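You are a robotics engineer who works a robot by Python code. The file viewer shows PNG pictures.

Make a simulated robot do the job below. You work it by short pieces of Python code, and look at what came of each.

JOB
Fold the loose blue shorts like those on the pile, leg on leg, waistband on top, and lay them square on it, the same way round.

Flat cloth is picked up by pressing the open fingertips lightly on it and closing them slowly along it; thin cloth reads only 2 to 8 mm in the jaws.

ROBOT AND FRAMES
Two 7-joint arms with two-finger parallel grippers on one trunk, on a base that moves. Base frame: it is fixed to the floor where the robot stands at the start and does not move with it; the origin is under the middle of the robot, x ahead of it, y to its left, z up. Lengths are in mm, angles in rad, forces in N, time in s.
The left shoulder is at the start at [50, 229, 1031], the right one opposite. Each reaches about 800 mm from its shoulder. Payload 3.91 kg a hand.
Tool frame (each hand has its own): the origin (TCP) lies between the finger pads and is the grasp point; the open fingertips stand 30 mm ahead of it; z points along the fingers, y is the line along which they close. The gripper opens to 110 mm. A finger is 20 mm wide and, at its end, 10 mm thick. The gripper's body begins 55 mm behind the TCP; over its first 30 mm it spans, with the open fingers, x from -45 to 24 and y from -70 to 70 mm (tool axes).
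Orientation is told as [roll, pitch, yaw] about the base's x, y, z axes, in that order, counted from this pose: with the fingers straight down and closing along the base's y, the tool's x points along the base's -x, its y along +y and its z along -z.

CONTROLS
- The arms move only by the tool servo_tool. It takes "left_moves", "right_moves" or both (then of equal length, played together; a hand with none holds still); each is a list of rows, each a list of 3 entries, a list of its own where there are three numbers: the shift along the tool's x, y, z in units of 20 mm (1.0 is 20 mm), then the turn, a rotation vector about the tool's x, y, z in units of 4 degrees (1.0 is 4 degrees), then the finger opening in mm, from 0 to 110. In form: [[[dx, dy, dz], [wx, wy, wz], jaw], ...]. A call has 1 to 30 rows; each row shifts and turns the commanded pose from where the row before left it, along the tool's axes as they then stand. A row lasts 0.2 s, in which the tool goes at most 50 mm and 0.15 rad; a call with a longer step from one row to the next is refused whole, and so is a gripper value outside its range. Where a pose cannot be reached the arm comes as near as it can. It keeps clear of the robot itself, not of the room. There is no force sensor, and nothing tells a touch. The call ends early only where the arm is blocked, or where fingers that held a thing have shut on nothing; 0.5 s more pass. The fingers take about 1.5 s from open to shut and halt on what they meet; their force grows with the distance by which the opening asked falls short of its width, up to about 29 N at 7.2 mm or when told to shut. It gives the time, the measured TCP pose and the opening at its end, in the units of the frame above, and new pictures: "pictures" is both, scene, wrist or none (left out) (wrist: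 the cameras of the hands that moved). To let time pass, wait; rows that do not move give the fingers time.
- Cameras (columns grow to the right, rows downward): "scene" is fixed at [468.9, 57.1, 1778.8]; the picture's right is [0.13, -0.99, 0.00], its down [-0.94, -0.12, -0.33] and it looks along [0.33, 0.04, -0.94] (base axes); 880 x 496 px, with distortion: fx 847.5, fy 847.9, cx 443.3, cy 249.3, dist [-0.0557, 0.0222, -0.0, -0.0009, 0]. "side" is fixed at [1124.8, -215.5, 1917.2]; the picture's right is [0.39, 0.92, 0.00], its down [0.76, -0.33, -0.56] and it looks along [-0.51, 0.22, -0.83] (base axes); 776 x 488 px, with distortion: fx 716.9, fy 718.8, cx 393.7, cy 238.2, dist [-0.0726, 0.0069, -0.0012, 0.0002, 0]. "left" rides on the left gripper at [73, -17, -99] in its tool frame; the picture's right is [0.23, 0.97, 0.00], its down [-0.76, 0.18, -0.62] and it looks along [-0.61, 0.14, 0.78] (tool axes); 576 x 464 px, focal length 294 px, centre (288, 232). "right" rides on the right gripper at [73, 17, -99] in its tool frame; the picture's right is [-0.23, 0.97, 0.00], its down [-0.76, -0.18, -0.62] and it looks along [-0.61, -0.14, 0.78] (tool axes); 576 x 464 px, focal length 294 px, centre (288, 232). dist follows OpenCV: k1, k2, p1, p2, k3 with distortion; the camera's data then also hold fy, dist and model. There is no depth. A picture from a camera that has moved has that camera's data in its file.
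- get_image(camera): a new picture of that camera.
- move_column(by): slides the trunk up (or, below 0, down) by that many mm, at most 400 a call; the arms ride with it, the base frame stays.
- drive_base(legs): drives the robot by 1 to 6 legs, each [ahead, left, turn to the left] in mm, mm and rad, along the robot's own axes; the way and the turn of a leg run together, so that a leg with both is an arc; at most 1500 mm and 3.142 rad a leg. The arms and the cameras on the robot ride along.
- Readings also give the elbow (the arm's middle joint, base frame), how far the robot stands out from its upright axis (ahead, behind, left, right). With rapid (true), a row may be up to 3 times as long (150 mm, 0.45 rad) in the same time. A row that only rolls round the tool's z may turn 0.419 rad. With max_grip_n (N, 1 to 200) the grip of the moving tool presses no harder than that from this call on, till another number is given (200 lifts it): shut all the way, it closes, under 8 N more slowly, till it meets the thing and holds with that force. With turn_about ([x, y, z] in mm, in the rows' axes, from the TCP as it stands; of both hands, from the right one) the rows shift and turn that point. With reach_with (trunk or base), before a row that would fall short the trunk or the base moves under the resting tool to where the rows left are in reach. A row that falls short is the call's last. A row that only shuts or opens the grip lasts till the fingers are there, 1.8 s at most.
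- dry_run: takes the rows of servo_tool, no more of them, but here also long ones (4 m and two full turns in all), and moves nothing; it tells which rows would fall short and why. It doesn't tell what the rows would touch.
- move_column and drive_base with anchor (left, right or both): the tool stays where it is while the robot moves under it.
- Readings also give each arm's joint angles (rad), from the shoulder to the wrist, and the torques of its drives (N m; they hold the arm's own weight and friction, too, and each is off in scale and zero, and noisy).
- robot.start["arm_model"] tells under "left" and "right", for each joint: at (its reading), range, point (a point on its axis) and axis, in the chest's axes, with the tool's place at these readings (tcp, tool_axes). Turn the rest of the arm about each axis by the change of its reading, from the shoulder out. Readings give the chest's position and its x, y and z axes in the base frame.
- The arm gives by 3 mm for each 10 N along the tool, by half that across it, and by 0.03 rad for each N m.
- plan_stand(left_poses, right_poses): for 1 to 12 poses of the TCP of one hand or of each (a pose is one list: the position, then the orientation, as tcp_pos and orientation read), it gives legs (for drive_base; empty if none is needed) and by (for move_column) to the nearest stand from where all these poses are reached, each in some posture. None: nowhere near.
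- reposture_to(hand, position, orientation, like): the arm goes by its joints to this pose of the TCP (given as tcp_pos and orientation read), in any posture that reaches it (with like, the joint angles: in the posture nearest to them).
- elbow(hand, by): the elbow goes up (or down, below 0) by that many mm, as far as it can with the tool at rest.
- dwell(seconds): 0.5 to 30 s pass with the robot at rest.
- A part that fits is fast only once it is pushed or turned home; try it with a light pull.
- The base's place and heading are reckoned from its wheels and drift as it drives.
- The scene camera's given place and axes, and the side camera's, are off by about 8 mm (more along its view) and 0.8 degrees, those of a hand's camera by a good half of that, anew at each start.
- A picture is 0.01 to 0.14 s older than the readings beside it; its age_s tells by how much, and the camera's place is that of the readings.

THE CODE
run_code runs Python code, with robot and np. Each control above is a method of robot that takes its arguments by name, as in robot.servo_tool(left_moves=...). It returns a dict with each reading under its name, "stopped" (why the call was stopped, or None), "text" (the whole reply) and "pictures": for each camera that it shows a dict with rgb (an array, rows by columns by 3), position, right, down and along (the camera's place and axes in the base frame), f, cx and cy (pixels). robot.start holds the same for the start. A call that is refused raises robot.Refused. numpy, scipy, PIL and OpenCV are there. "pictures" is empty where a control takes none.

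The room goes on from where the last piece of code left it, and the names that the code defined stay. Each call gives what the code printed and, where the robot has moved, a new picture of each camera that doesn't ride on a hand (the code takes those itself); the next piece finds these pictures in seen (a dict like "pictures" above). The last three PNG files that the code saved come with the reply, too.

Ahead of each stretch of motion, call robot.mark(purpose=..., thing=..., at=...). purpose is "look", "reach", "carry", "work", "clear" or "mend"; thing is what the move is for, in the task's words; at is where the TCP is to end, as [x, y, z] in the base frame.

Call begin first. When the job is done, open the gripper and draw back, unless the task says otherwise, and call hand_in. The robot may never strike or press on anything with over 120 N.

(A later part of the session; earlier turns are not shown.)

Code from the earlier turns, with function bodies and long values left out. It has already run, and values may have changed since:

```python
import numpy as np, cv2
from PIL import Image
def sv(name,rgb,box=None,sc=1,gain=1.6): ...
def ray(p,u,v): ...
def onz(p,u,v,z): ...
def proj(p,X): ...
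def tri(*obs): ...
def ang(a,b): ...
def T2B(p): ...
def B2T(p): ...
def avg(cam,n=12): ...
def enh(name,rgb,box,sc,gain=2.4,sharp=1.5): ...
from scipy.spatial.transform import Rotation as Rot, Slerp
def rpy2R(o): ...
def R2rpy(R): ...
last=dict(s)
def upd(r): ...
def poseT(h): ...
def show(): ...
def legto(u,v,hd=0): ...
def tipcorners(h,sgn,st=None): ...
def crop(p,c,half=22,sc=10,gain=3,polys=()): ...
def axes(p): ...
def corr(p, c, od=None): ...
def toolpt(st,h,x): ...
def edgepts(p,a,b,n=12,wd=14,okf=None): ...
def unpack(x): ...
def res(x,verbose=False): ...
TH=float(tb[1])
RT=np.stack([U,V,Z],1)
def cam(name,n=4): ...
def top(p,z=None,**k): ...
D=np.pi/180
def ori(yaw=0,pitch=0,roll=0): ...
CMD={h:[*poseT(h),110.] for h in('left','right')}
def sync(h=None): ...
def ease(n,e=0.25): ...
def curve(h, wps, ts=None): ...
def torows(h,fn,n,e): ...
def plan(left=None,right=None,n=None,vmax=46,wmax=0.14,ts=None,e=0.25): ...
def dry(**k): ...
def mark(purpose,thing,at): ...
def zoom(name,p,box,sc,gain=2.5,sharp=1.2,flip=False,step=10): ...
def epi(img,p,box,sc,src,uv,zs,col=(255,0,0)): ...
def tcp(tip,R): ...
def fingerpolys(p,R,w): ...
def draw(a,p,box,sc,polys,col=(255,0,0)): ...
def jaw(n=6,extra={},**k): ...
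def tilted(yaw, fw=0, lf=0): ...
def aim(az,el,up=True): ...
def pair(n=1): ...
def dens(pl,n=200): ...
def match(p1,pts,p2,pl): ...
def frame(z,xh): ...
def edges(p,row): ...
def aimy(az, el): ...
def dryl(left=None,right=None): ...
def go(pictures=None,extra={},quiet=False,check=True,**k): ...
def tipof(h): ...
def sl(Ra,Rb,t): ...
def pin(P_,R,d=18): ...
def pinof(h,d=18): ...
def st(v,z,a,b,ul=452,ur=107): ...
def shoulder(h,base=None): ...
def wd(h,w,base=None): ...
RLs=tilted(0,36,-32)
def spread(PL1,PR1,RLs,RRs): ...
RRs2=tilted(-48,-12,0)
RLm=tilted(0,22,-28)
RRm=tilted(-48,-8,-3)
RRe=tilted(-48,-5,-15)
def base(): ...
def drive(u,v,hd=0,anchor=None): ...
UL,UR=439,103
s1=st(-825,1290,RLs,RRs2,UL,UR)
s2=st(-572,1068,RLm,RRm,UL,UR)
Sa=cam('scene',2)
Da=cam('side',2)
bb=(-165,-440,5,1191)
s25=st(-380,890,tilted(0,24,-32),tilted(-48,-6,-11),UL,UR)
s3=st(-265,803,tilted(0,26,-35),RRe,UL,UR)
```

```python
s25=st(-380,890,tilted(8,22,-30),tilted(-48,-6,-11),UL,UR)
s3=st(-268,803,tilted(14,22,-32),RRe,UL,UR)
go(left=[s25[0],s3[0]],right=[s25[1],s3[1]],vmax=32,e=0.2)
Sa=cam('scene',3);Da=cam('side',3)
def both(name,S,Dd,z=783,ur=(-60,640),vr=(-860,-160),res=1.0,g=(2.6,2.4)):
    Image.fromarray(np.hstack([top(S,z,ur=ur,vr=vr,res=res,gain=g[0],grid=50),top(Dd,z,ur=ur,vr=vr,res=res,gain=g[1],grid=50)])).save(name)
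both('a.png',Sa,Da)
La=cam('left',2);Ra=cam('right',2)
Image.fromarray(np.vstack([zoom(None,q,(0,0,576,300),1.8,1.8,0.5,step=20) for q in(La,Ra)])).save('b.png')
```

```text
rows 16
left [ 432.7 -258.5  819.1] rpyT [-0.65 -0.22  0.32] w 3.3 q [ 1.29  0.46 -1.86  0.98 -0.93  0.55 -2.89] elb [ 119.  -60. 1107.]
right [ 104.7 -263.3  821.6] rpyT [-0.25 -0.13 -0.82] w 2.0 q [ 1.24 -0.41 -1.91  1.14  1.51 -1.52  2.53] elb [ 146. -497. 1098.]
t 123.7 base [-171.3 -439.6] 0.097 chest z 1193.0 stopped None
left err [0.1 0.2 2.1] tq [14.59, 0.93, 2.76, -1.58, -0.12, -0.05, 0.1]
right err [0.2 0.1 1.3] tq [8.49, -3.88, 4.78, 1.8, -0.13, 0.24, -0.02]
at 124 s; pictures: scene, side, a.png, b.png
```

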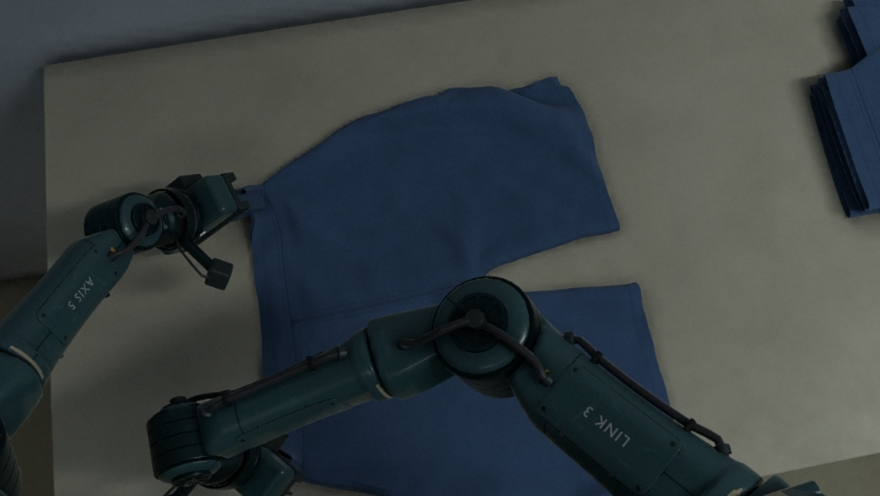

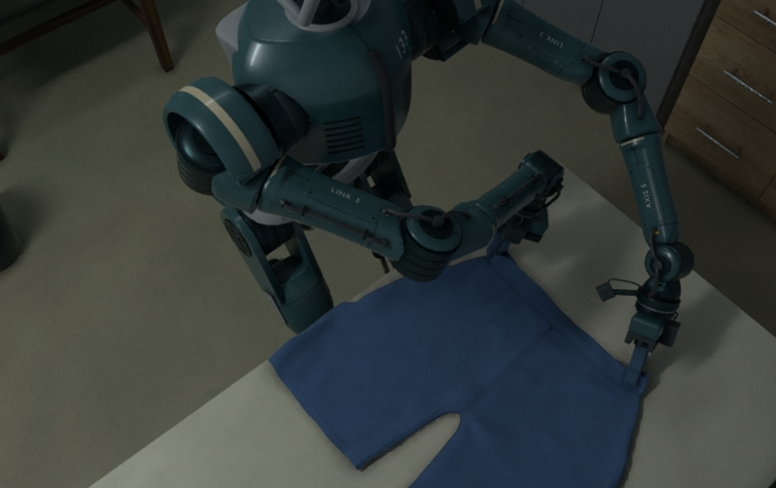

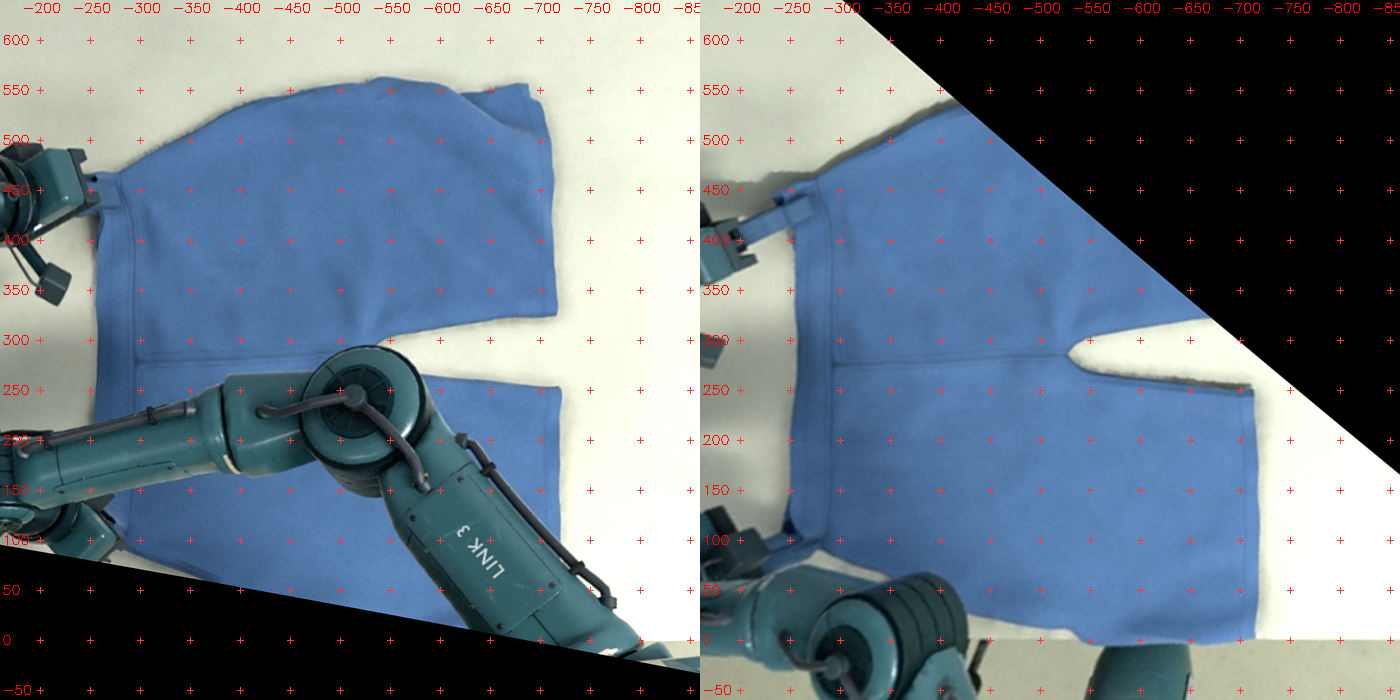

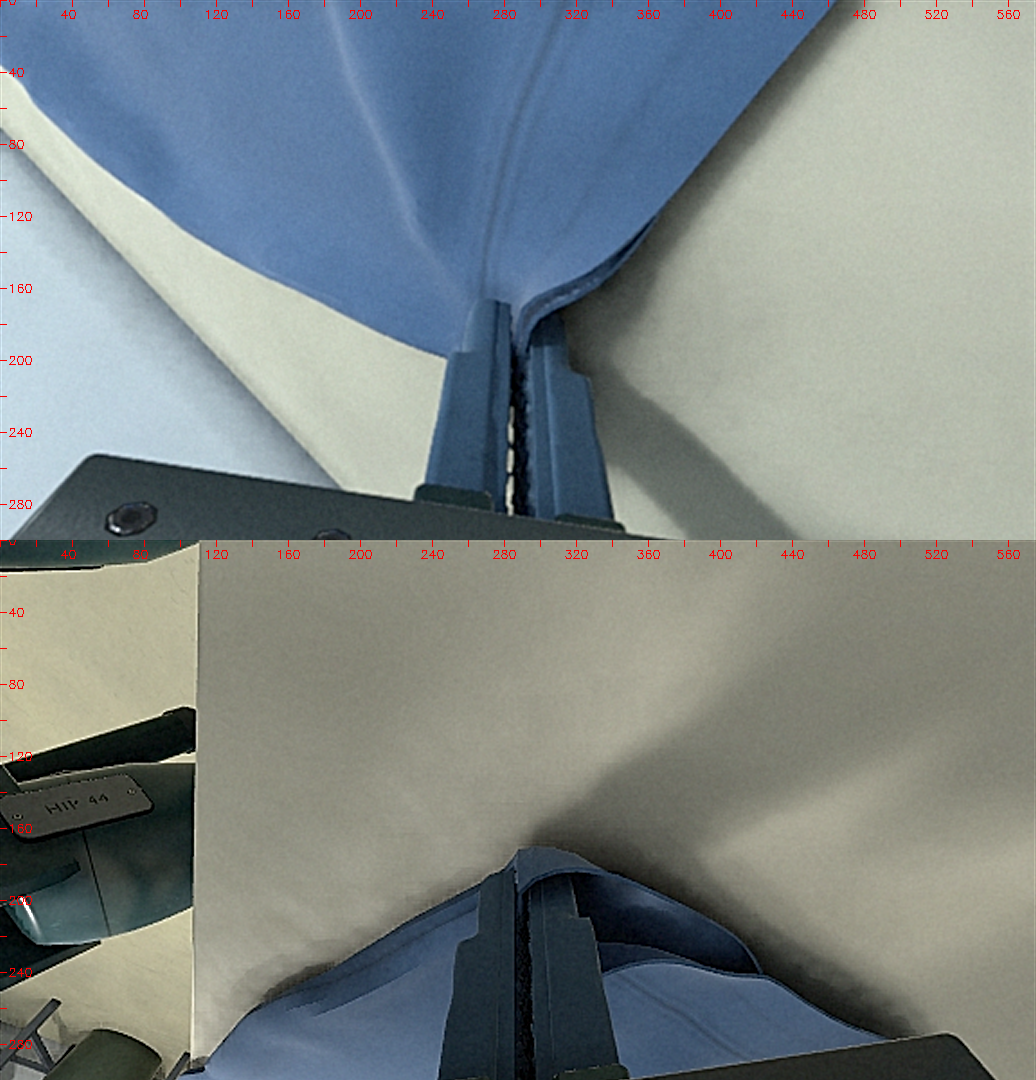

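```python
RV=ori(90)
pl,pr=CMD['left'][0],CMD['right'][0]
wl=[(pl+[0,45,35],),((330,-215,930),tilted(55,5,-12)),((105,-272,900),RV),((105,-272,811),RV)]
for ry in(90,-90):
  for dz in(0,-50):
    Rq=ori(ry)
    wr=[(pr+[0,30,50],),((170,-450,940),ori(ry*0.25-25)),((14,-697,900+dz),Rq),((14,-697,811+dz),Rq)]
    print(ry,dz);dryl(left=wl,right=wr)
def PS(L_,R_):
    f=lambda x:list(map(float,T2B(x[0])))+list(map(float,R2rpy(RT@x[1])))
    r=robot.plan_stand(left_poses=[f(x) for x in L_],right_poses=[f(x) for x in R_]);print(r['text'])
    if r.get('legs'):
        x,y,a=last['robot x, y, heading']
        for l in r['legs']:
            c=a+l[2]/2;k=np.sinc(l[2]/2/np.pi);x+=k*(l[0]*np.cos(c)-l[1]*np.sin(c));y+=k*(l[0]*np.sin(c)+l[1]*np.cos(c));a+=l[2]
        print(B2T([x,y,0]).round(),round((a-TH)/D,1))
PS([((455,-272,825),tilted(90,8))],[((556,-697,825),RV)])
PS([((300,-515,812),ori(0))],[((540,-515,812),ori(0))])
PS([((455,-272,825),tilted(90,8))],[((520,-697,825),RV)])
```

```text
90 0
right hand would fall short: row 1, 3, 4 (row 1: the arm would meet the robot's body; short by 33.0 mm and 0.0 rad; the last pose is in reach with the trunk moved by 50.0 mm; with reach_with the robot looks for a place from which the rows are in reach)
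90 -50
right hand would fall short: row 1, 3, 4 (row 1: the arm would meet the robot's body; short by 33.0 mm and 0.0 rad; another posture of the arm reaches the last pose; with reach_with the robot looks for a place from which the rows are in reach)
-90 0
right hand would fall short: row 1, 3, 4 (row 1: the arm would meet the robot's body; short by 33.0 mm and 0.0 rad; the last pose is in reach with the trunk moved by 50.0 mm; with reach_with the robot looks for a place from which the rows are in reach)
-90 -50
right hand would fall short: row 1, 3, 4 (row 1: the arm would meet the robot's body; short by 33.0 mm and 0.0 rad; another posture of the arm reaches the last pose; with reach_with the robot looks for a place from which the rows are in reach)
legs: None
by: None
legs: None
by: None
legs: None
by: None
at 124 s; pictures: scene, side
```

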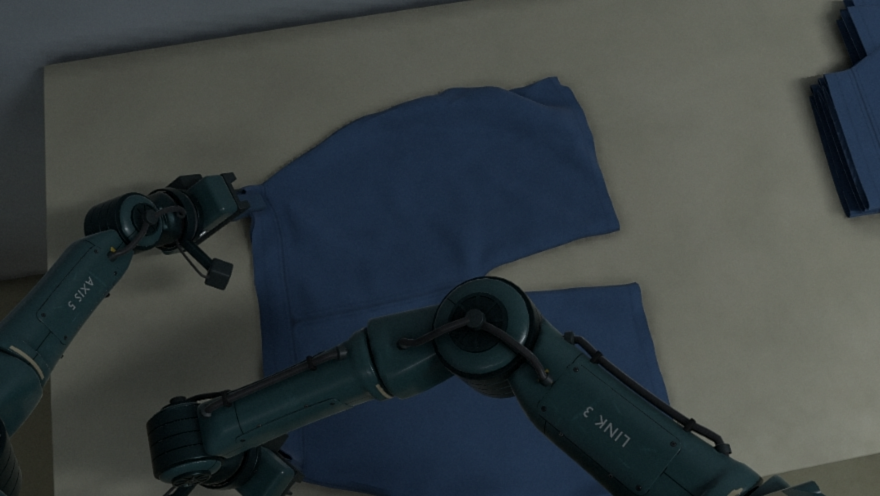

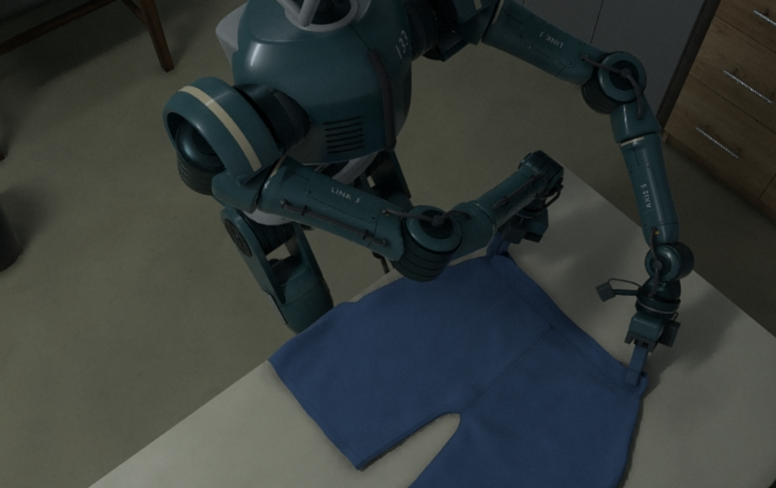

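```python
def PS(L_,R_):
    f=lambda x:list(map(float,T2B(x[0])))+list(map(float,R2rpy(RT@x[1])))
    kw={}
    if L_:kw['left_poses']=[f(x) for x in L_]
    if R_:kw['right_poses']=[f(x) for x in R_]
    r=robot.plan_stand(**kw)
    if r.get('legs') is None: print('None');return
    x,y,a=last['robot x, y, heading']
    for l in r['legs']:
        c=a+l[2]/2;k=np.sinc(l[2]/2/np.pi);x+=k*(l[0]*np.cos(c)-l[1]*np.sin(c));y+=k*(l[0]*np.sin(c)+l[1]*np.cos(c));a+=l[2]
    print(r['legs'],r['by'],B2T([x,y,0]).round(),round((a-TH)/D,1))
for u in(480,510,540,570):
    print(u,end=' ');PS(None,[((u,-697,825),ori(0))])
for fw in(15,25):
    print('fw',fw,end=' ');PS([((455,-272,825),tilted(90,fw))],[((556,-697,825),tilted(-90,fw))])
print(last['stands out'],last['trunk travel left (down, up)'])
```

```text
480 [[0.0, 0.0, 0.262]] -100.0 [-171. -440.    0.] 20.6
510 [[0.0, 0.0, 0.262]] -100.0 [-171. -440.    0.] 20.6
540 [[-75.0, -225.0, 0.0], [0.0, 0.0, 1.047]] -100.0 [-224. -671.    0.] 65.5
570 [[0.0, -150.0, 0.0], [0.0, 0.0, 1.571]] -300.0 [-157. -589.    0.] 95.6
fw 15 None
fw 25 [[0.0, -75.0, 0.0]] -200.0 [-164. -514.    0.] 5.6
[640.0, 300.0, 420.0, 300.0] [-412.0, 91.0]
at 124 s; pictures: scene, side
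```

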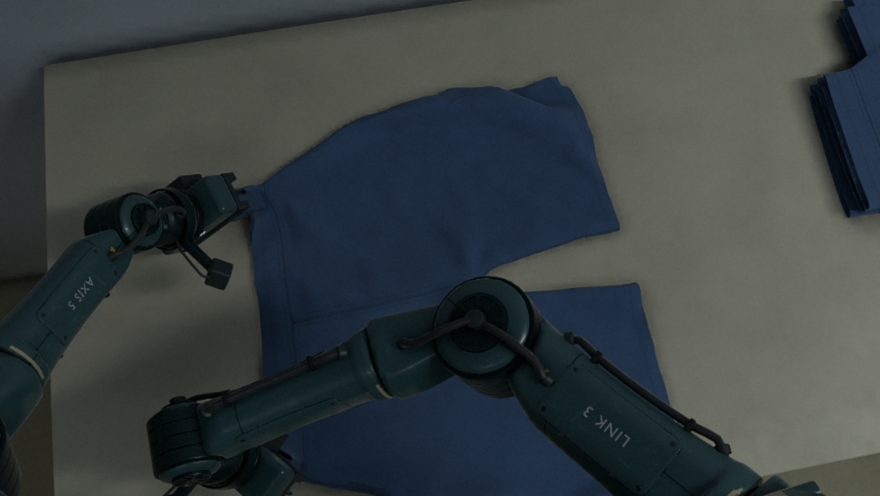

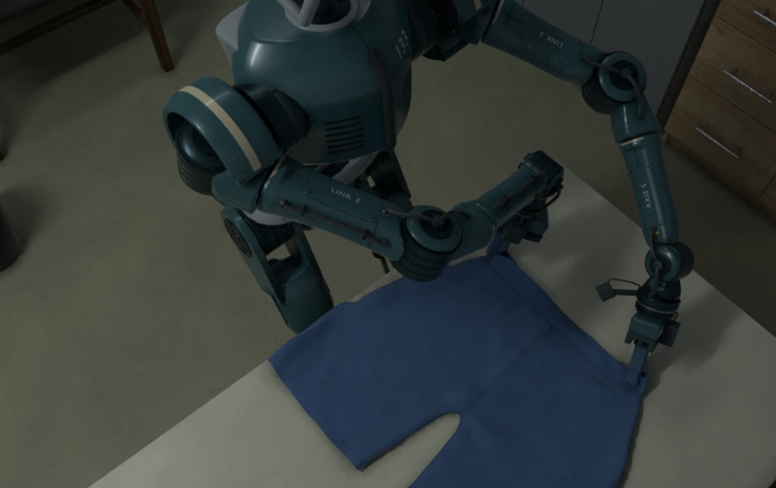

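```python
def emu(w,vb):
    # poses as they would stand to the robot from the virtual stand vb=(u,v,heading,chest z)
    b=base();Rz=Rot.from_rotvec([0,0,(b[2]-vb[2])*D]).as_matrix();out=[]
    for x in w:
        p=Rz@(np.array(x[0],float)-[vb[0],vb[1],0])+[b[0],b[1],last['chest position'][2]-vb[3]];out.append((p,Rz@x[1]))
    return out
Rl0,Rr0=CMD['left'][1],CMD['right'][1]
for vb in((-216,-440,5.6,1193),(-216,-420,3,1193)):
  for ry in(90,-90):
    Rq=ori(ry)
    wl=[(pl,Rl0),(pl+[-10,35,35],Rl0),((330,-215,930),tilted(55,5,-12)),((105,-272,880),RV),((105,-272,811),RV),((150,-272,870),RV),((278,-272,990),RV)]
    wr=[(pr,Rr0),(pr+[0,18,45],Rr0),((130,-450,920),ori(ry*0.3-25)),((20,-697,860),Rq),((14,-697,811),Rq),((80,-697,895),Rq),((289,-697,1080),Rq)]
    print(vb,ry,wd('left',wl,vb),wd('right',wr,vb));dryl(left=emu(wl,vb),right=emu(wr,vb))
```

```text
(-216, -440, 5.6, 1193) 90 [601, 583, 509, 325, 357, 369, 471] [555, 556, 357, 220, 251, 251, 441]
right hand would fall short: row 2, 4 (row 2: the arm would meet the robot's body; short by 14.0 mm and 0.0 rad; another posture of the arm reaches the last pose; with reach_with the robot looks for a place from which the rows are in reach)
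(-216, -440, 5.6, 1193) -90 [601, 583, 509, 325, 357, 369, 471] [555, 556, 357, 220, 251, 251, 441]
right hand would fall short: row 2, 4 (row 2: the arm would meet the robot's body; short by 14.0 mm and 0.0 rad; another posture of the arm reaches the last pose; with reach_with the robot looks for a place from which the rows are in reach)
(-216, -420, 3, 1193) 90 [590, 571, 498, 320, 352, 364, 464] [546, 547, 355, 231, 260, 263, 453]
every row is in reach
(-216, -420, 3, 1193) -90 [590, 571, 498, 320, 352, 364, 464] [546, 547, 355, 231, 260, 263, 453]
every row is in reach
at 124 s; pictures: scene, side
```

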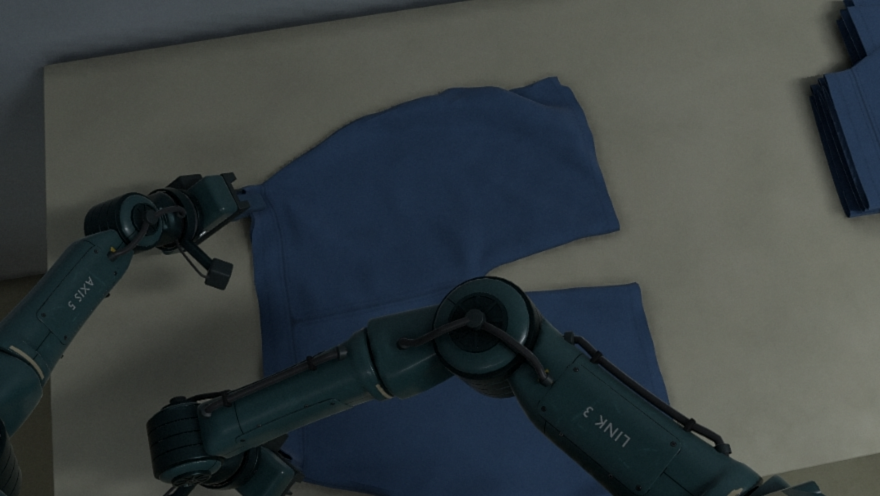

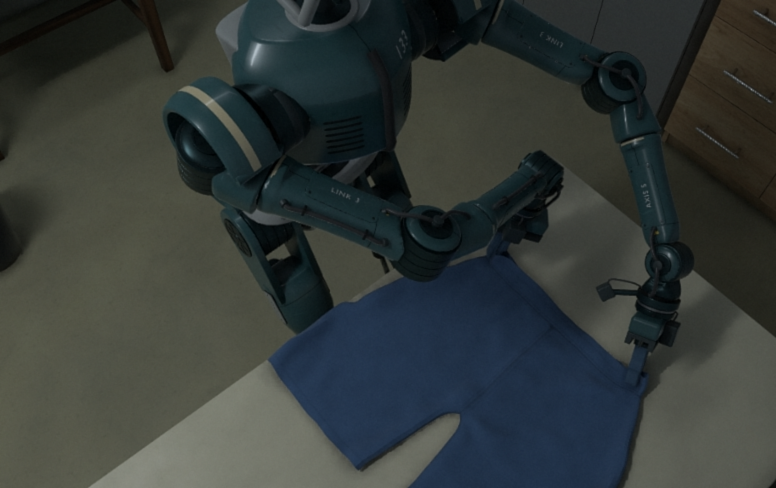

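```python
mark('clear','waistband of the shorts',CMD['left'][0]+[-10,35,35])
drive(-216,-412,2.5,'both')
jaw(2,left=16,right=14)
pl,pr=CMD['left'][0],CMD['right'][0];Rl0,Rr0=CMD['left'][1],CMD['right'][1]
RVr=ori(-90)
wl=[(pl+[-8,36,26],Rl0,20),((330,-215,915),tilted(50,8,-14),34),((108,-270,872),RV,44)]
wr=[(pr+[0,20,42],Rr0,18),((125,-440,925),ori(-62),34),((22,-694,862),RVr,44)]
mark('reach','near waist corner and near hem corner of the shorts',wr[-1][0])
go(left=wl,right=wr,ts=[0.2,0.55,1],e=0.15)
Sa=cam('scene',4);Da=cam('side',4);La=cam('left',4);Ra=cam('right',4)
both('a.png',Sa,Da)
Image.fromarray(np.vstack([zoom(None,q,(0,0,576,300),1.8,1.8,0.5,step=20) for q in(La,Ra)])).save('b.png')
```

```text
left [ 432.1 -258.   819.1] rpyT [-0.65 -0.22  0.32] w 3.3 q [ 1.25  0.35 -1.79  0.72 -0.89  0.64 -2.96] elb [ 104.  -82. 1095.]
right [ 103.4 -262.6  821.5] rpyT [-0.24 -0.14 -0.82] w 2.0 q [ 1.26 -0.38 -1.91  1.1   1.5  -1.52  2.4 ] elb [ 103. -496. 1101.]
t 125.5 base [-218.1 -413.1] 0.043 chest z 1192.8 stopped None
left w 15.2 err [ 0.2 -2.   3.1] [12.36, 2.94, 1.49, -2.59, -0.32, -0.01, -0.09] None
right w 13.9 err [-0.2  0.1  0. ] [9.39, -3.72, 5.03, 1.54, -0.07, -0.08, -0.06] None
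rows 20
left [ 107.5 -269.7  871.7] rpyT [-0.   -0.    1.57] w 44.6 q [ 1.69  0.59 -2.18  2.16 -1.81  1.07 -0.01] elb [  85.  -10. 1212.]
right [  22.1 -693.8  862.4] rpyT [-0.01  0.   -1.57] w 41.9 q [ 1.12  1.47 -1.79  2.48  0.99 -1.22  2.73] elb [-103. -942. 1166.]
t 135.5 base [-218.1 -412.9] 0.043 chest z 1192.4 stopped None
left err [-0.5  0.3 -0.3] tq [11.39, 0.73, 4.28, 0.55, 0.02, 0.05, -0.03]
right err [0.1 0.2 0.4] tq [2.96, 3.16, 3.47, 3.9, -0.2, 0.11, -0.03]
at 135 s; pictures: scene, side, a.png, b.png
```

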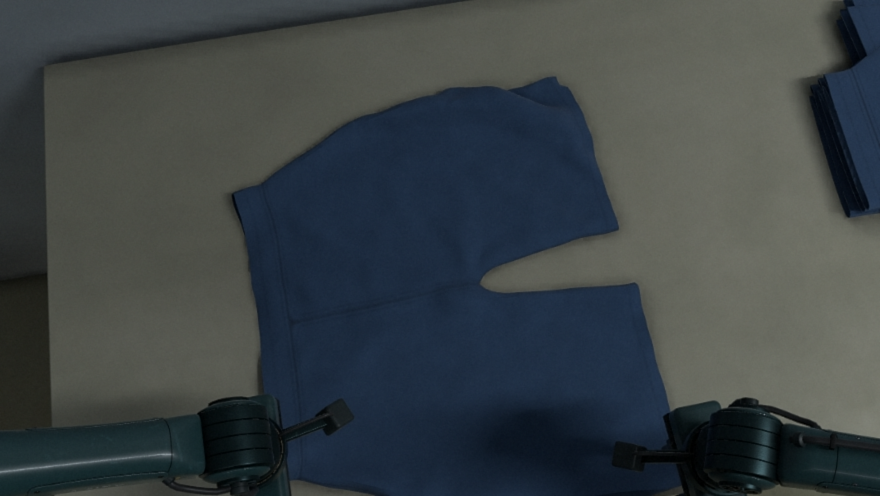

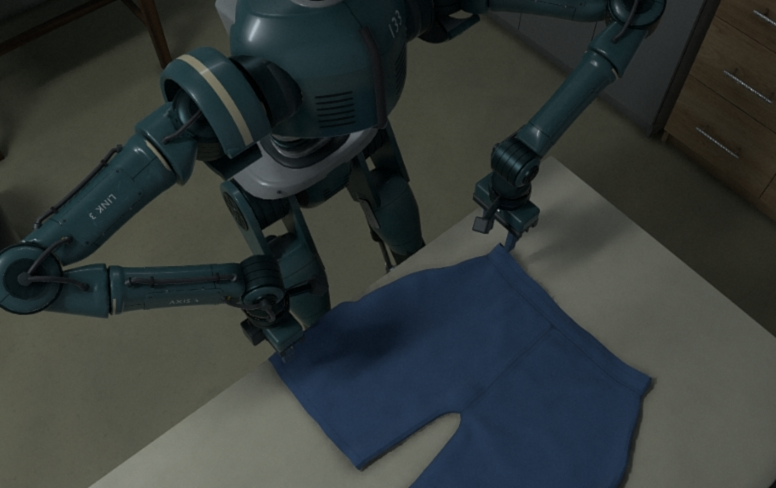

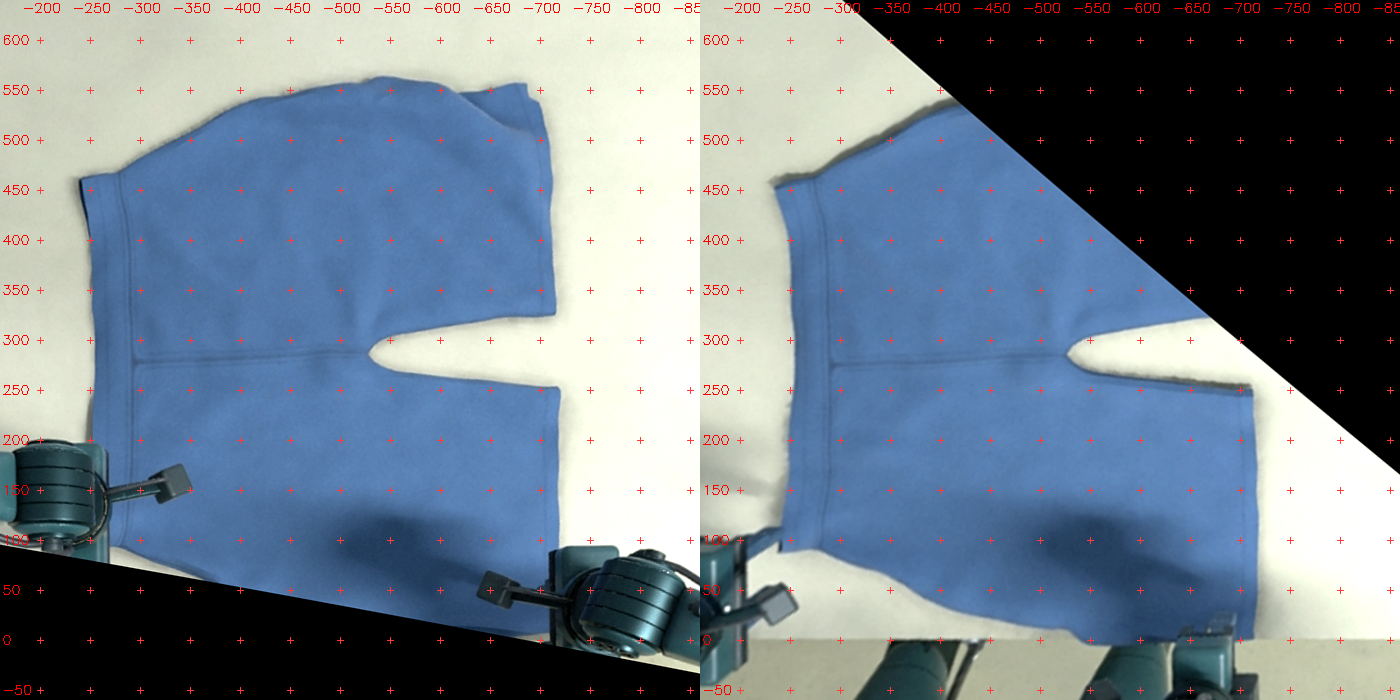

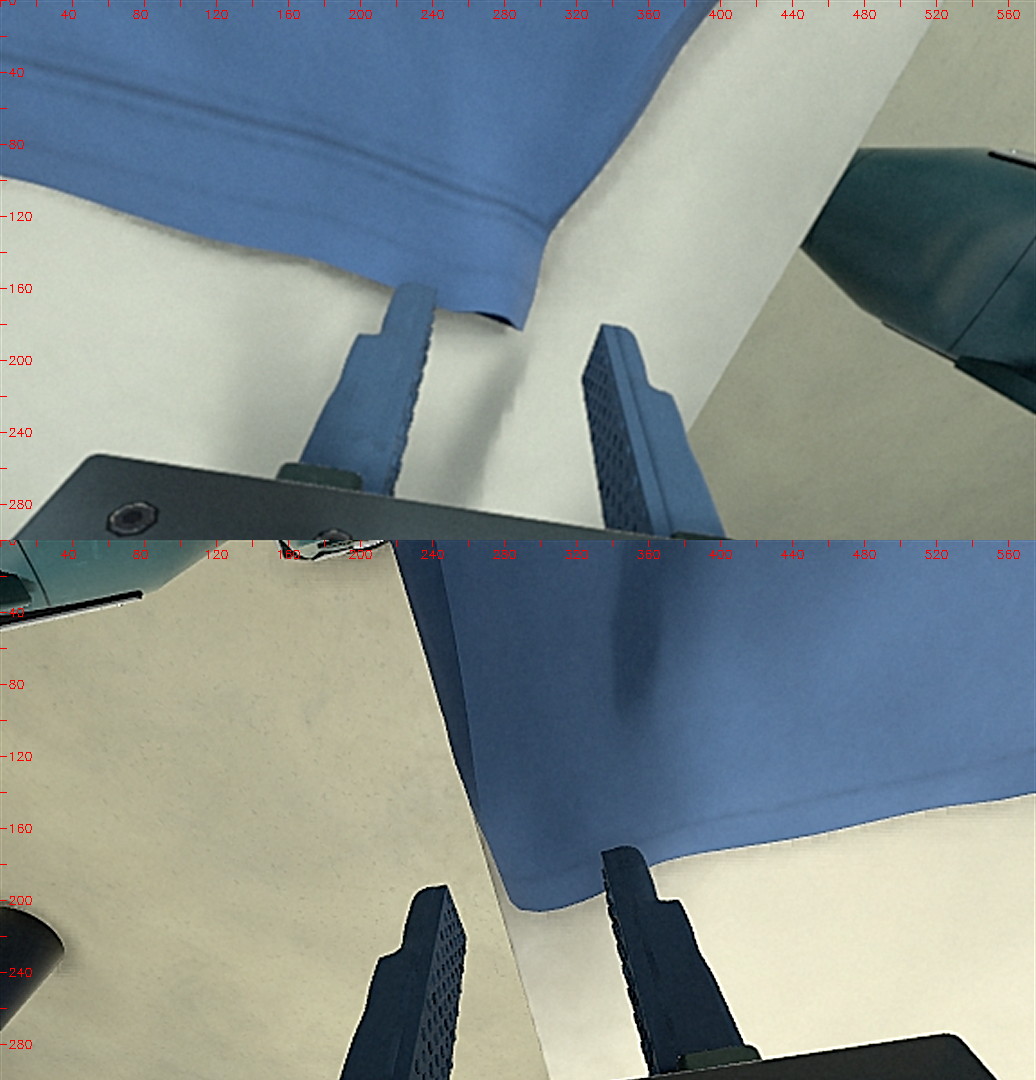

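```python
Rq=rpy2R([-0.65,-0.22,0.32]);pq=np.array([0,0,822.2])
print('low corner',min((pq+Rq@np.array([x,y,30]))[2] for x in(-9,9) for y in(7.6,15,-7.6)))
def quad(name,ps,z,ur,vr,res,gs,grid=20):
    Image.fromarray(np.hstack([top(p,z,ur=ur,vr=vr,res=res,gain=g,grid=grid) for p,g in zip(ps,gs)])).save(name)
quad('a.png',(La,Da,Sa),786,(40,200),(-350,-210),0.32,(1.8,2.6,2.8))
quad('b.png',(Ra,Da,Sa),786,(-40,120),(-760,-620),0.32,(1.8,2.6,2.8))
for z in(780,786,792):
    print(z,'edge R',[B2T(onz(Ra,*q,z)).round(1) for q in((282,215),(303,295))],'edge L',[B2T(onz(La,*q,z)).round(1) for q in((505,30),(390,228))])
```

```text
low corner 788.0700508926386
780 edge R [array([   2.7, -736.9,  780. ]), array([   0. , -830.2,  780. ])] edge L [array([   7.8, -356.3,  780. ]), array([   8.1, -217.4,  780. ])]
786 edge R [array([   3.8, -732.9,  786. ]), array([   1.2, -823.1,  786. ])] edge L [array([  11.5, -355.9,  786. ]), array([  11.8, -221.4,  786. ])]
792 edge R [array([   5. , -728.8,  792. ]), array([   2.5, -815.9,  792. ])] edge L [array([  15.1, -355.4,  792. ]), array([  15.5, -225.3,  792. ])]
at 135 s; pictures: a.png, b.png
```

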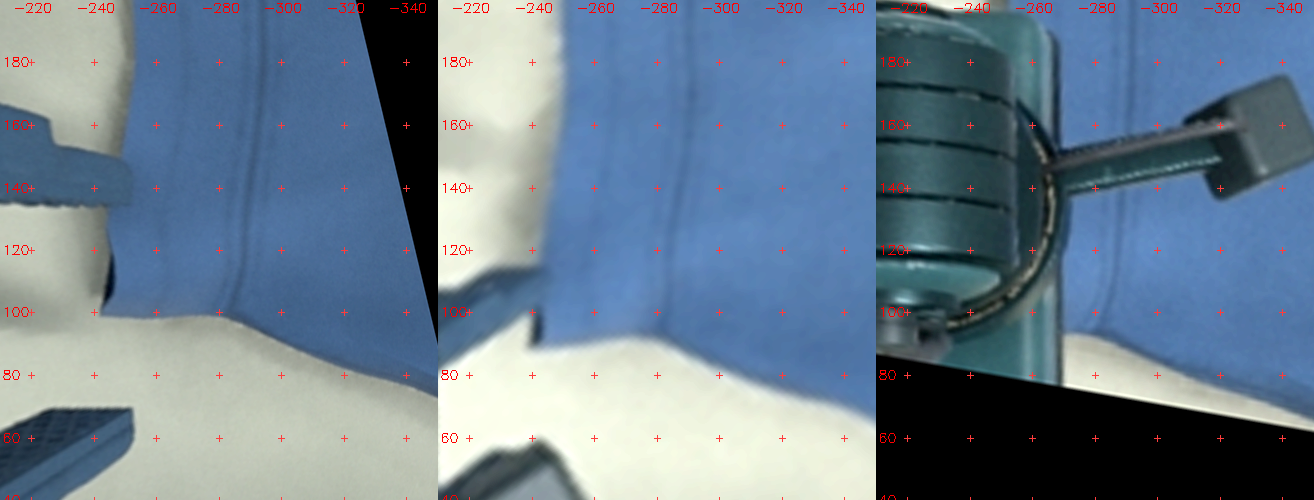

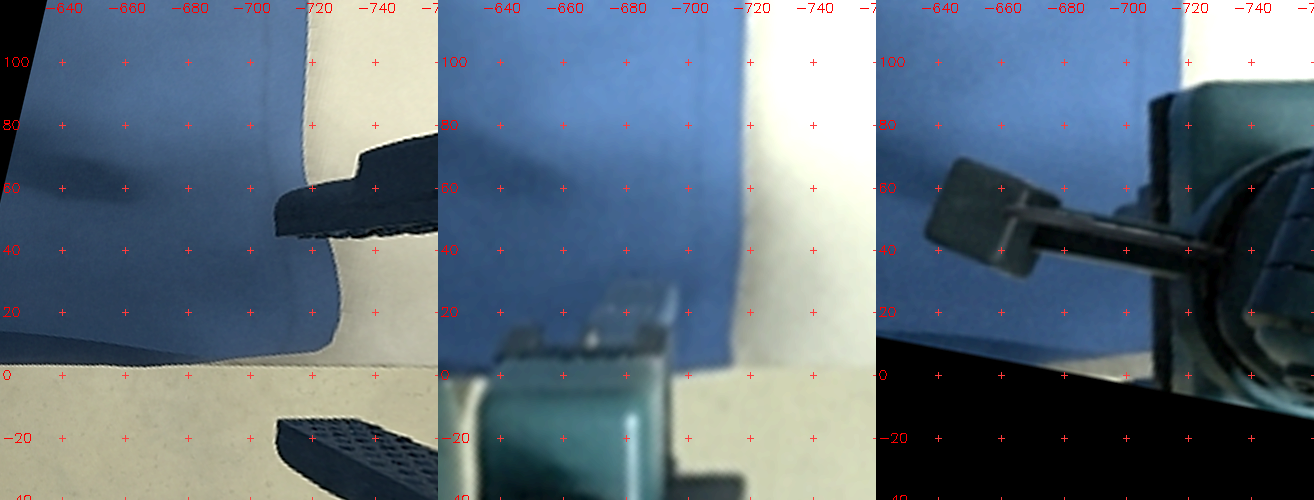

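```python
RVr=tilted(-90,-3)
PLn=np.array([105.,-266]);PRn=np.array([11.5,-697])
def tipw(xy,z,R,j=None): return (tcp((xy[0],xy[1],z),R),R,j)
def rep():
    for h in('left','right'): print(h,'tip',tipof(h).round(1),'err',(poseT(h)[0]-CMD[h][0]).round(1),'w',last[h+'_width'],'tq',last[h+'_joint torques'])
mark('reach','near waist corner and near hem corner of the shorts',tipw(PRn,785,RVr)[0])
go(left=[tipw(PLn,812,RV,39),tipw(PLn,789,RV,39)],right=[tipw(PRn,808,RVr,40),tipw(PRn,789,RVr,40)],n=5,quiet=True);rep()
La=cam('left',2);Ra=cam('right',2)
Image.fromarray(np.hstack([zoom(None,q,(160,80,420,290),2.6,2.0,0.8,step=20) for q in(La,Ra)])).save('b.png')
```

```text
left tip [ 105.  -266.2  788.8] err [-0.  -0.3 -0.2] w 38.9 tq [10.76, 0.64, 3.95, 1.21, -0.03, -0.07, 0.03]
right tip [  11.7 -696.5  789.6] err [0.2 0.4 0.6] w 38.9 tq [3.21, 3.99, 3.3, 4.42, -0.17, 0.14, -0.01]
at 137 s; pictures: scene, side, b.png
```

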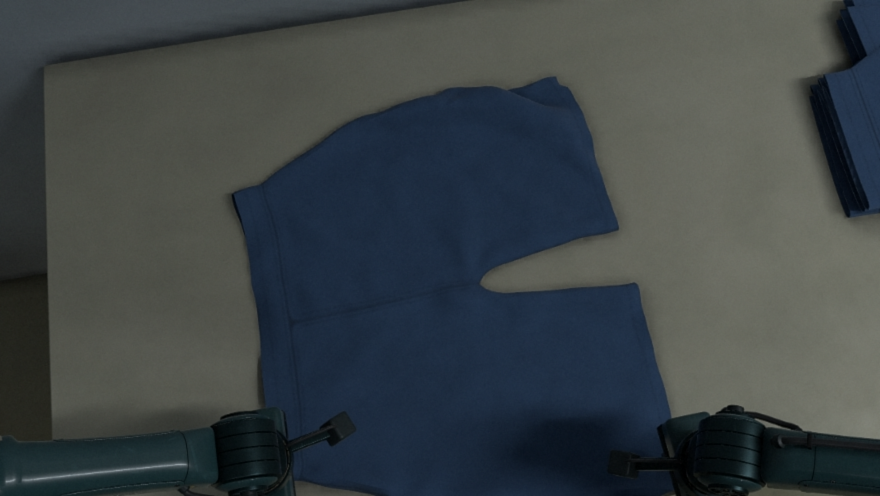

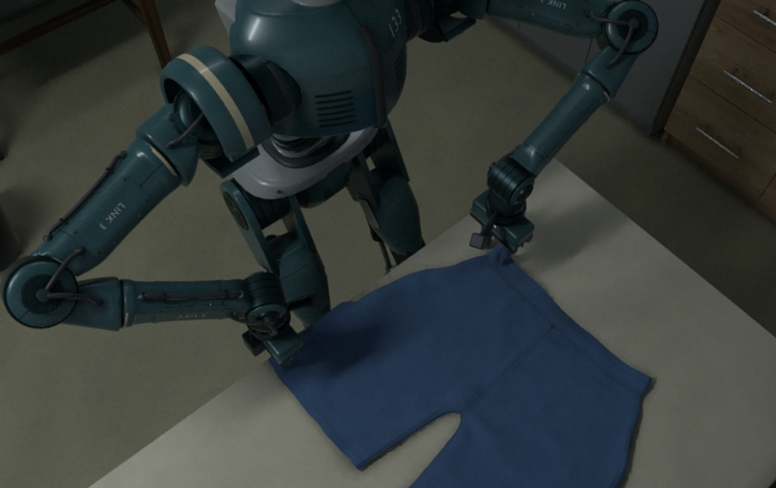

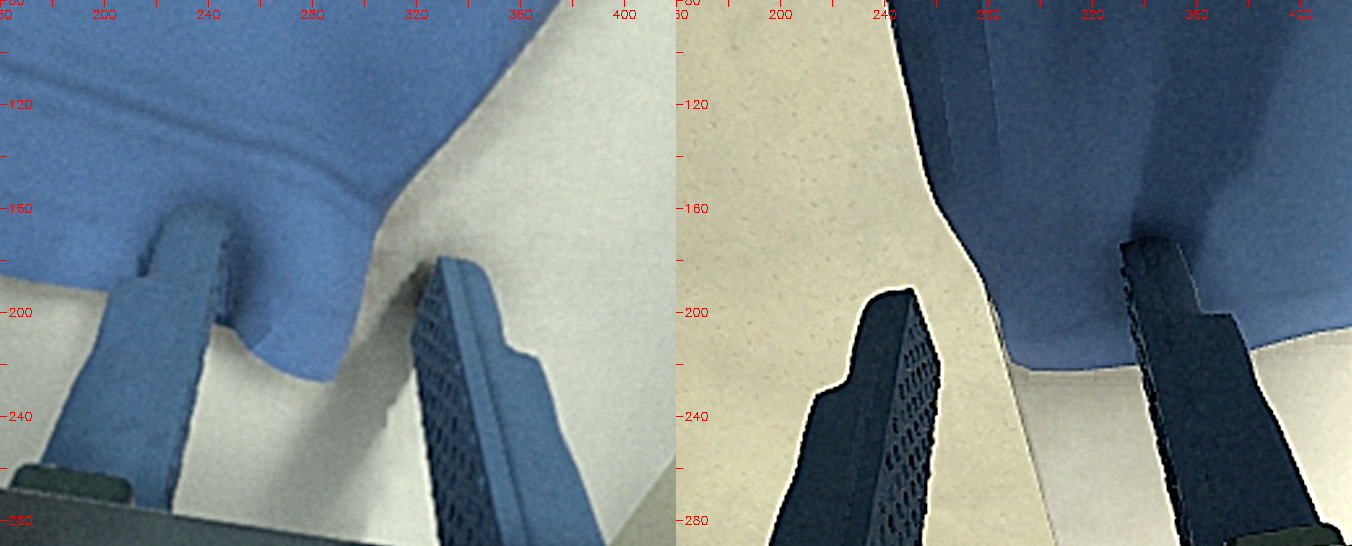

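```python
go(left=[tipw(PLn,784,RV,39)],right=[tipw(PRn,784,RVr,40)],n=2,quiet=True);rep()
La=cam('left',2);Ra=cam('right',2)
Image.fromarray(np.hstack([zoom(None,q,(160,80,420,290),2.6,2.0,0.8,step=20) for q in(La,Ra)])).save('b.png')
```

```text
left tip [ 105.2 -266.3  786.7] err [ 0.1 -0.4  2.7] w 38.9 tq [9.01, -0.31, 2.98, 0.38, -0.11, -0.27, 0.05]
right tip [  11.9 -696.3  786.5] err [0.2 0.6 2.5] w 38.6 tq [2.64, 3.5, 2.73, 3.75, -0.19, 0.28, -0.02]
at 138 s; pictures: scene, side, b.png
```

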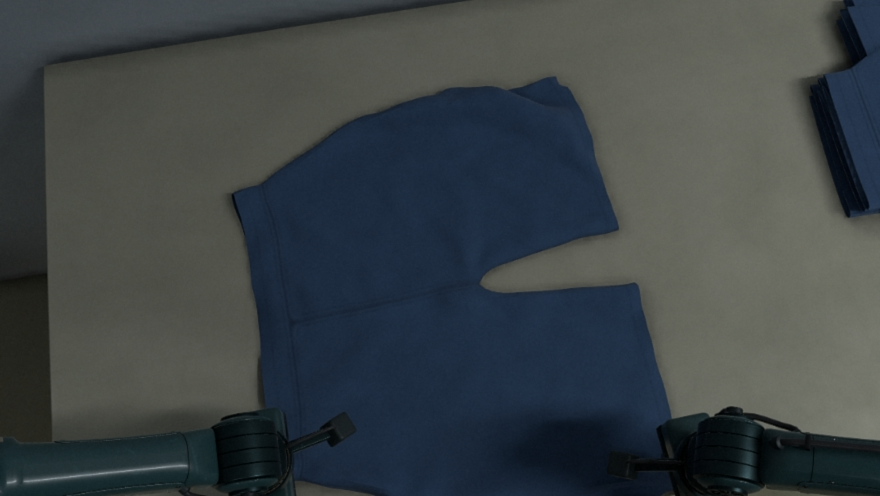

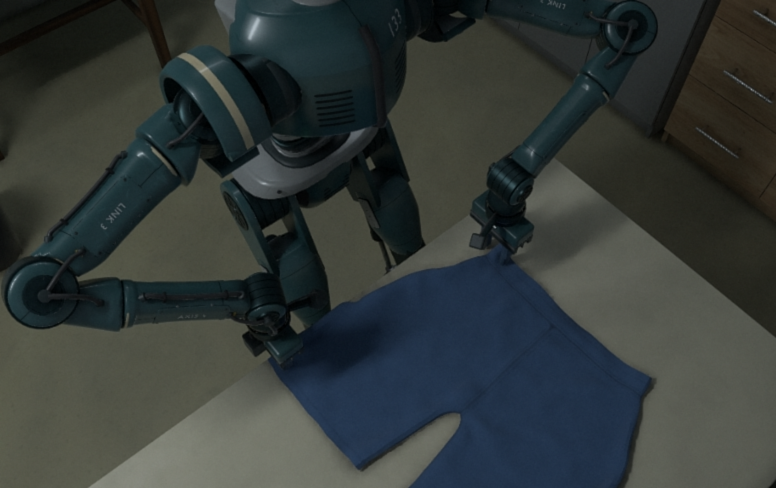

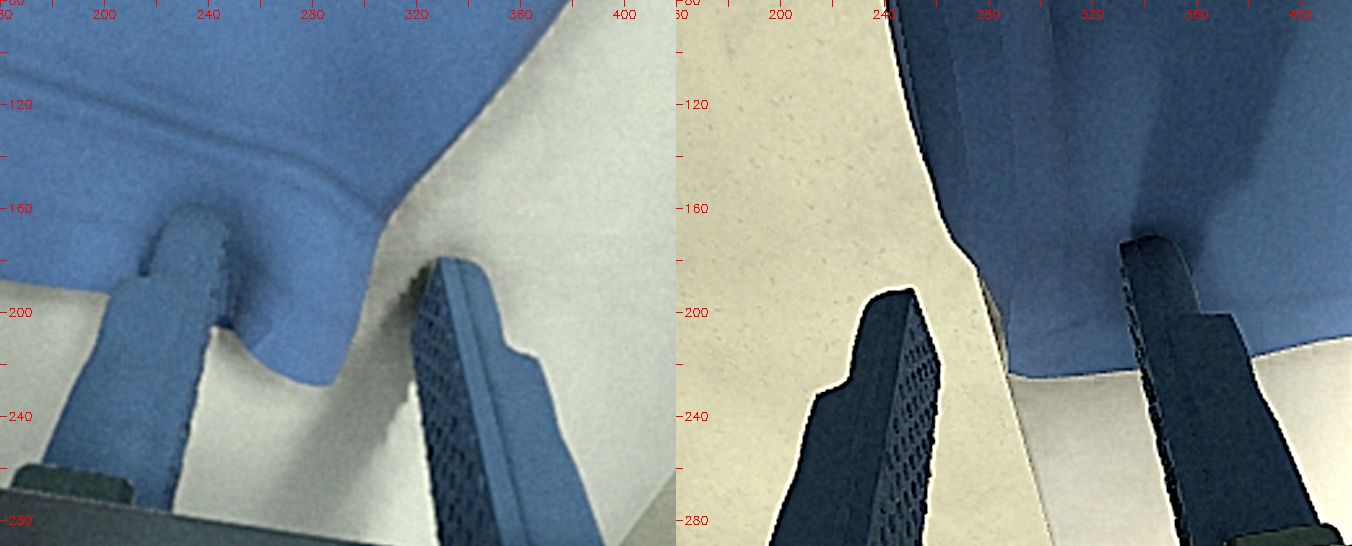

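```python
RVr=ori(-90)
go(left=[tipw(PLn+[3,0],784.5,RV,32),tipw(PLn+[13,0],784.5,RV,0)],right=[tipw(PRn+[3.5,0],784.5,tilted(-90,1),32),tipw(PRn+[15,0],784.5,RVr,0)],n=9,ts=[0.2,1],e=0.01,quiet=True);rep()
La=cam('left',2);Ra=cam('right',2)
Image.fromarray(np.hstack([zoom(None,q,(160,60,420,290),2.6,2.0,0.8,step=20) for q in(La,Ra)])).save('b.png')
```

```text
left tip [ 117.7 -266.5  786.8] err [-0.3 -0.3  2.3] w 5.0 tq [9.79, 0.31, 3.17, -0.52, -0.15, 0.17, -0.04]
right tip [  25.2 -696.6  785.7] err [-1.2  0.4  1.2] w 5.3 tq [3.79, 3.11, 3.44, 3.12, -0.25, 0.09, -0.06]
at 140 s; pictures: scene, side, b.png
```

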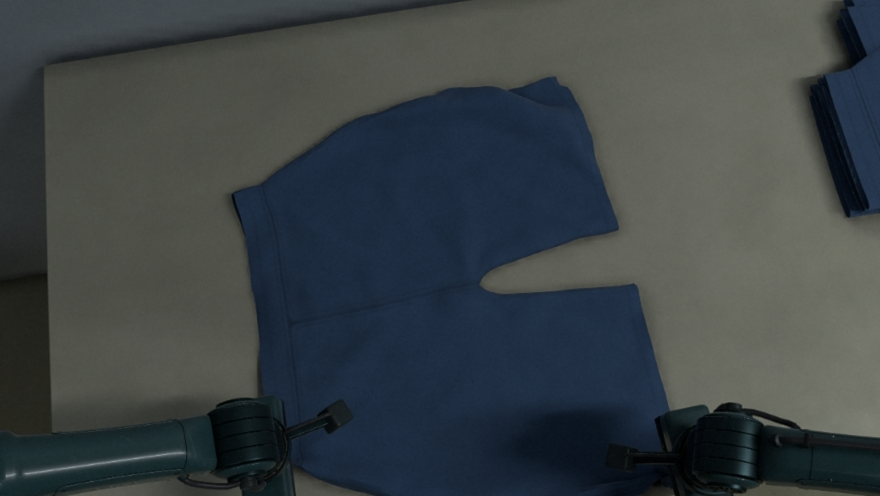

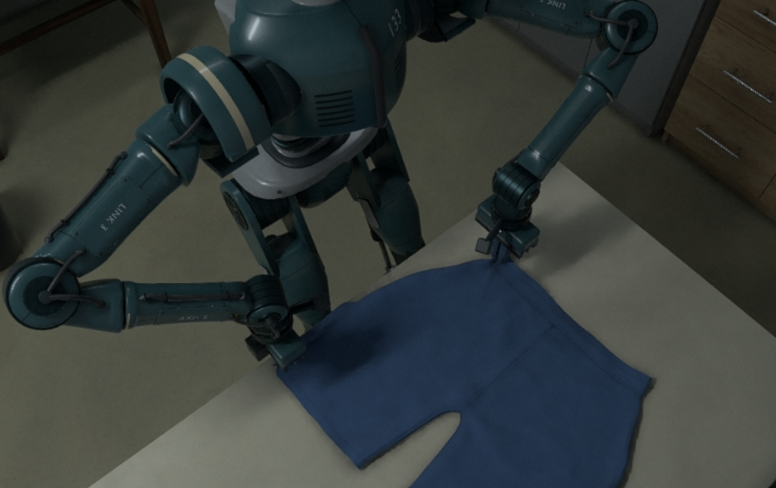

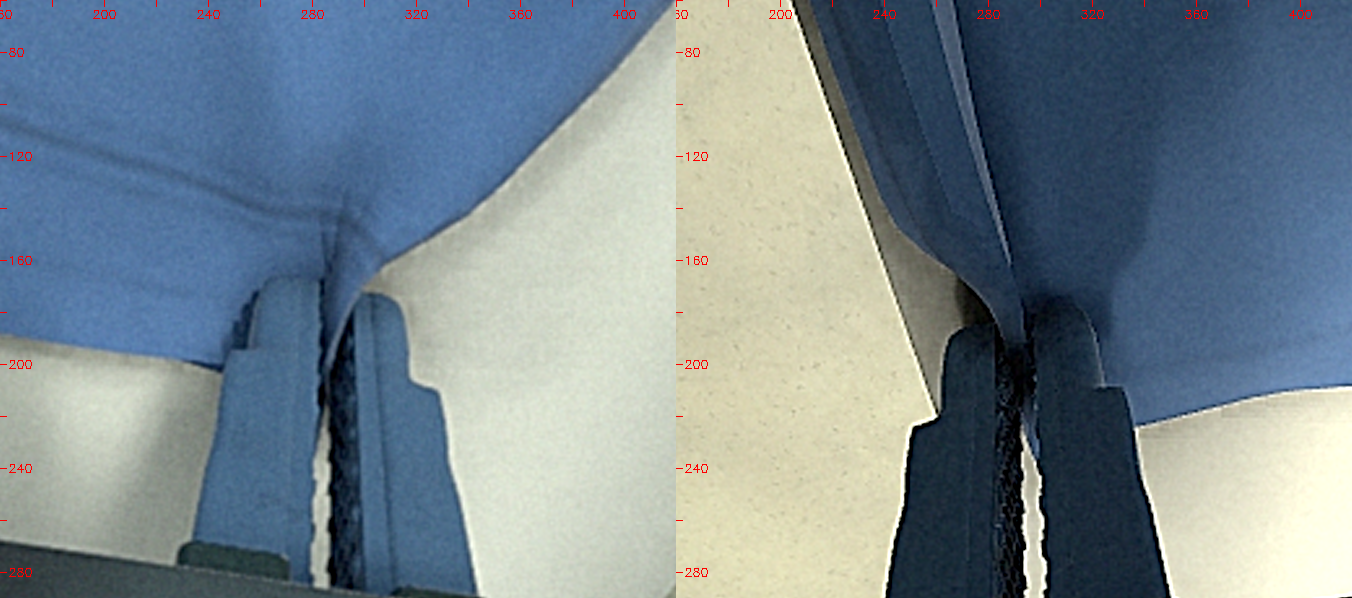

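```python
A_L=np.array([118.,-266.5]);B_L=np.array([448.,-261]);A_R=np.array([25.5,-696.7]);B_R=np.array([556.,-688])
def arcpt(Aa,Bb,th,z1=797):
    c=(Aa+Bb)/2;d=(Bb-Aa)/2;Rr_=np.linalg.norm(d)
    k=1-0.13*np.sin(2*th*D)**2-0.02*np.sin(th*D)
    xy=c-d*k*np.cos(th*D);z=786+Rr_*k*np.sin(th*D)+(z1-786)*max(0,(th-135)/45)
    return xy,z
ths=(8,22,45,68,90)
wl=[tipw(*arcpt(A_L,B_L,t),RV) for t in ths];wr=[tipw(*arcpt(A_R,B_R,t),RVr) for t in ths]
print([round(np.linalg.norm(a[0]-b[0])) for a,b in zip(wl,wr)],wd('right',wr),[w_[0].round() for w_ in wr])
mark('work','fold the shorts leg on leg',tcp((556,-688,797),RVr))
go(left=wl,right=wr,ts=ths,vmax=32,e=0.2)
Sa=cam('scene',2);Da=cam('side',2)
zoom('a.png',Da,(300,220,700,488),3,2.6,1.0,step=20);
```

```text
[440, 439, 437, 438, 440] [249, 247, 295, 364, 458] [array([  31., -697.,  852.]), array([  62., -696.,  908.]), array([ 130., -695.,  977.]), array([ 199., -694., 1042.]), array([ 291., -692., 1076.])]
rows 16
left [ 283.3 -263.4  977.5] rpyT [-0.    0.    1.57] w 4.0 q [ 1.76  0.5  -1.92  1.54 -1.39  1.31 -0.62] elb [  97.  -37. 1239.]
right [ 290.7 -692.1 1076.4] rpyT [ 0.   -0.   -1.57] w 2.6 q [ 1.63  0.93 -1.42  1.58  1.61 -1.77  2.27] elb [  53. -865. 1208.]
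t 143.4 base [-218.1 -412.9] 0.043 chest z 1193.6 stopped None
left err [ 0.3  0.4 -0.2] tq [15.01, 0.56, 5.27, -1.43, -0.1, 0.09, 0.09]
right err [-0.1  0.3  0.4] tq [11.05, -0.86, 6.66, 0.51, -0.31, 0.11, -0.05]
at 144 s; pictures: scene, side, a.png
```

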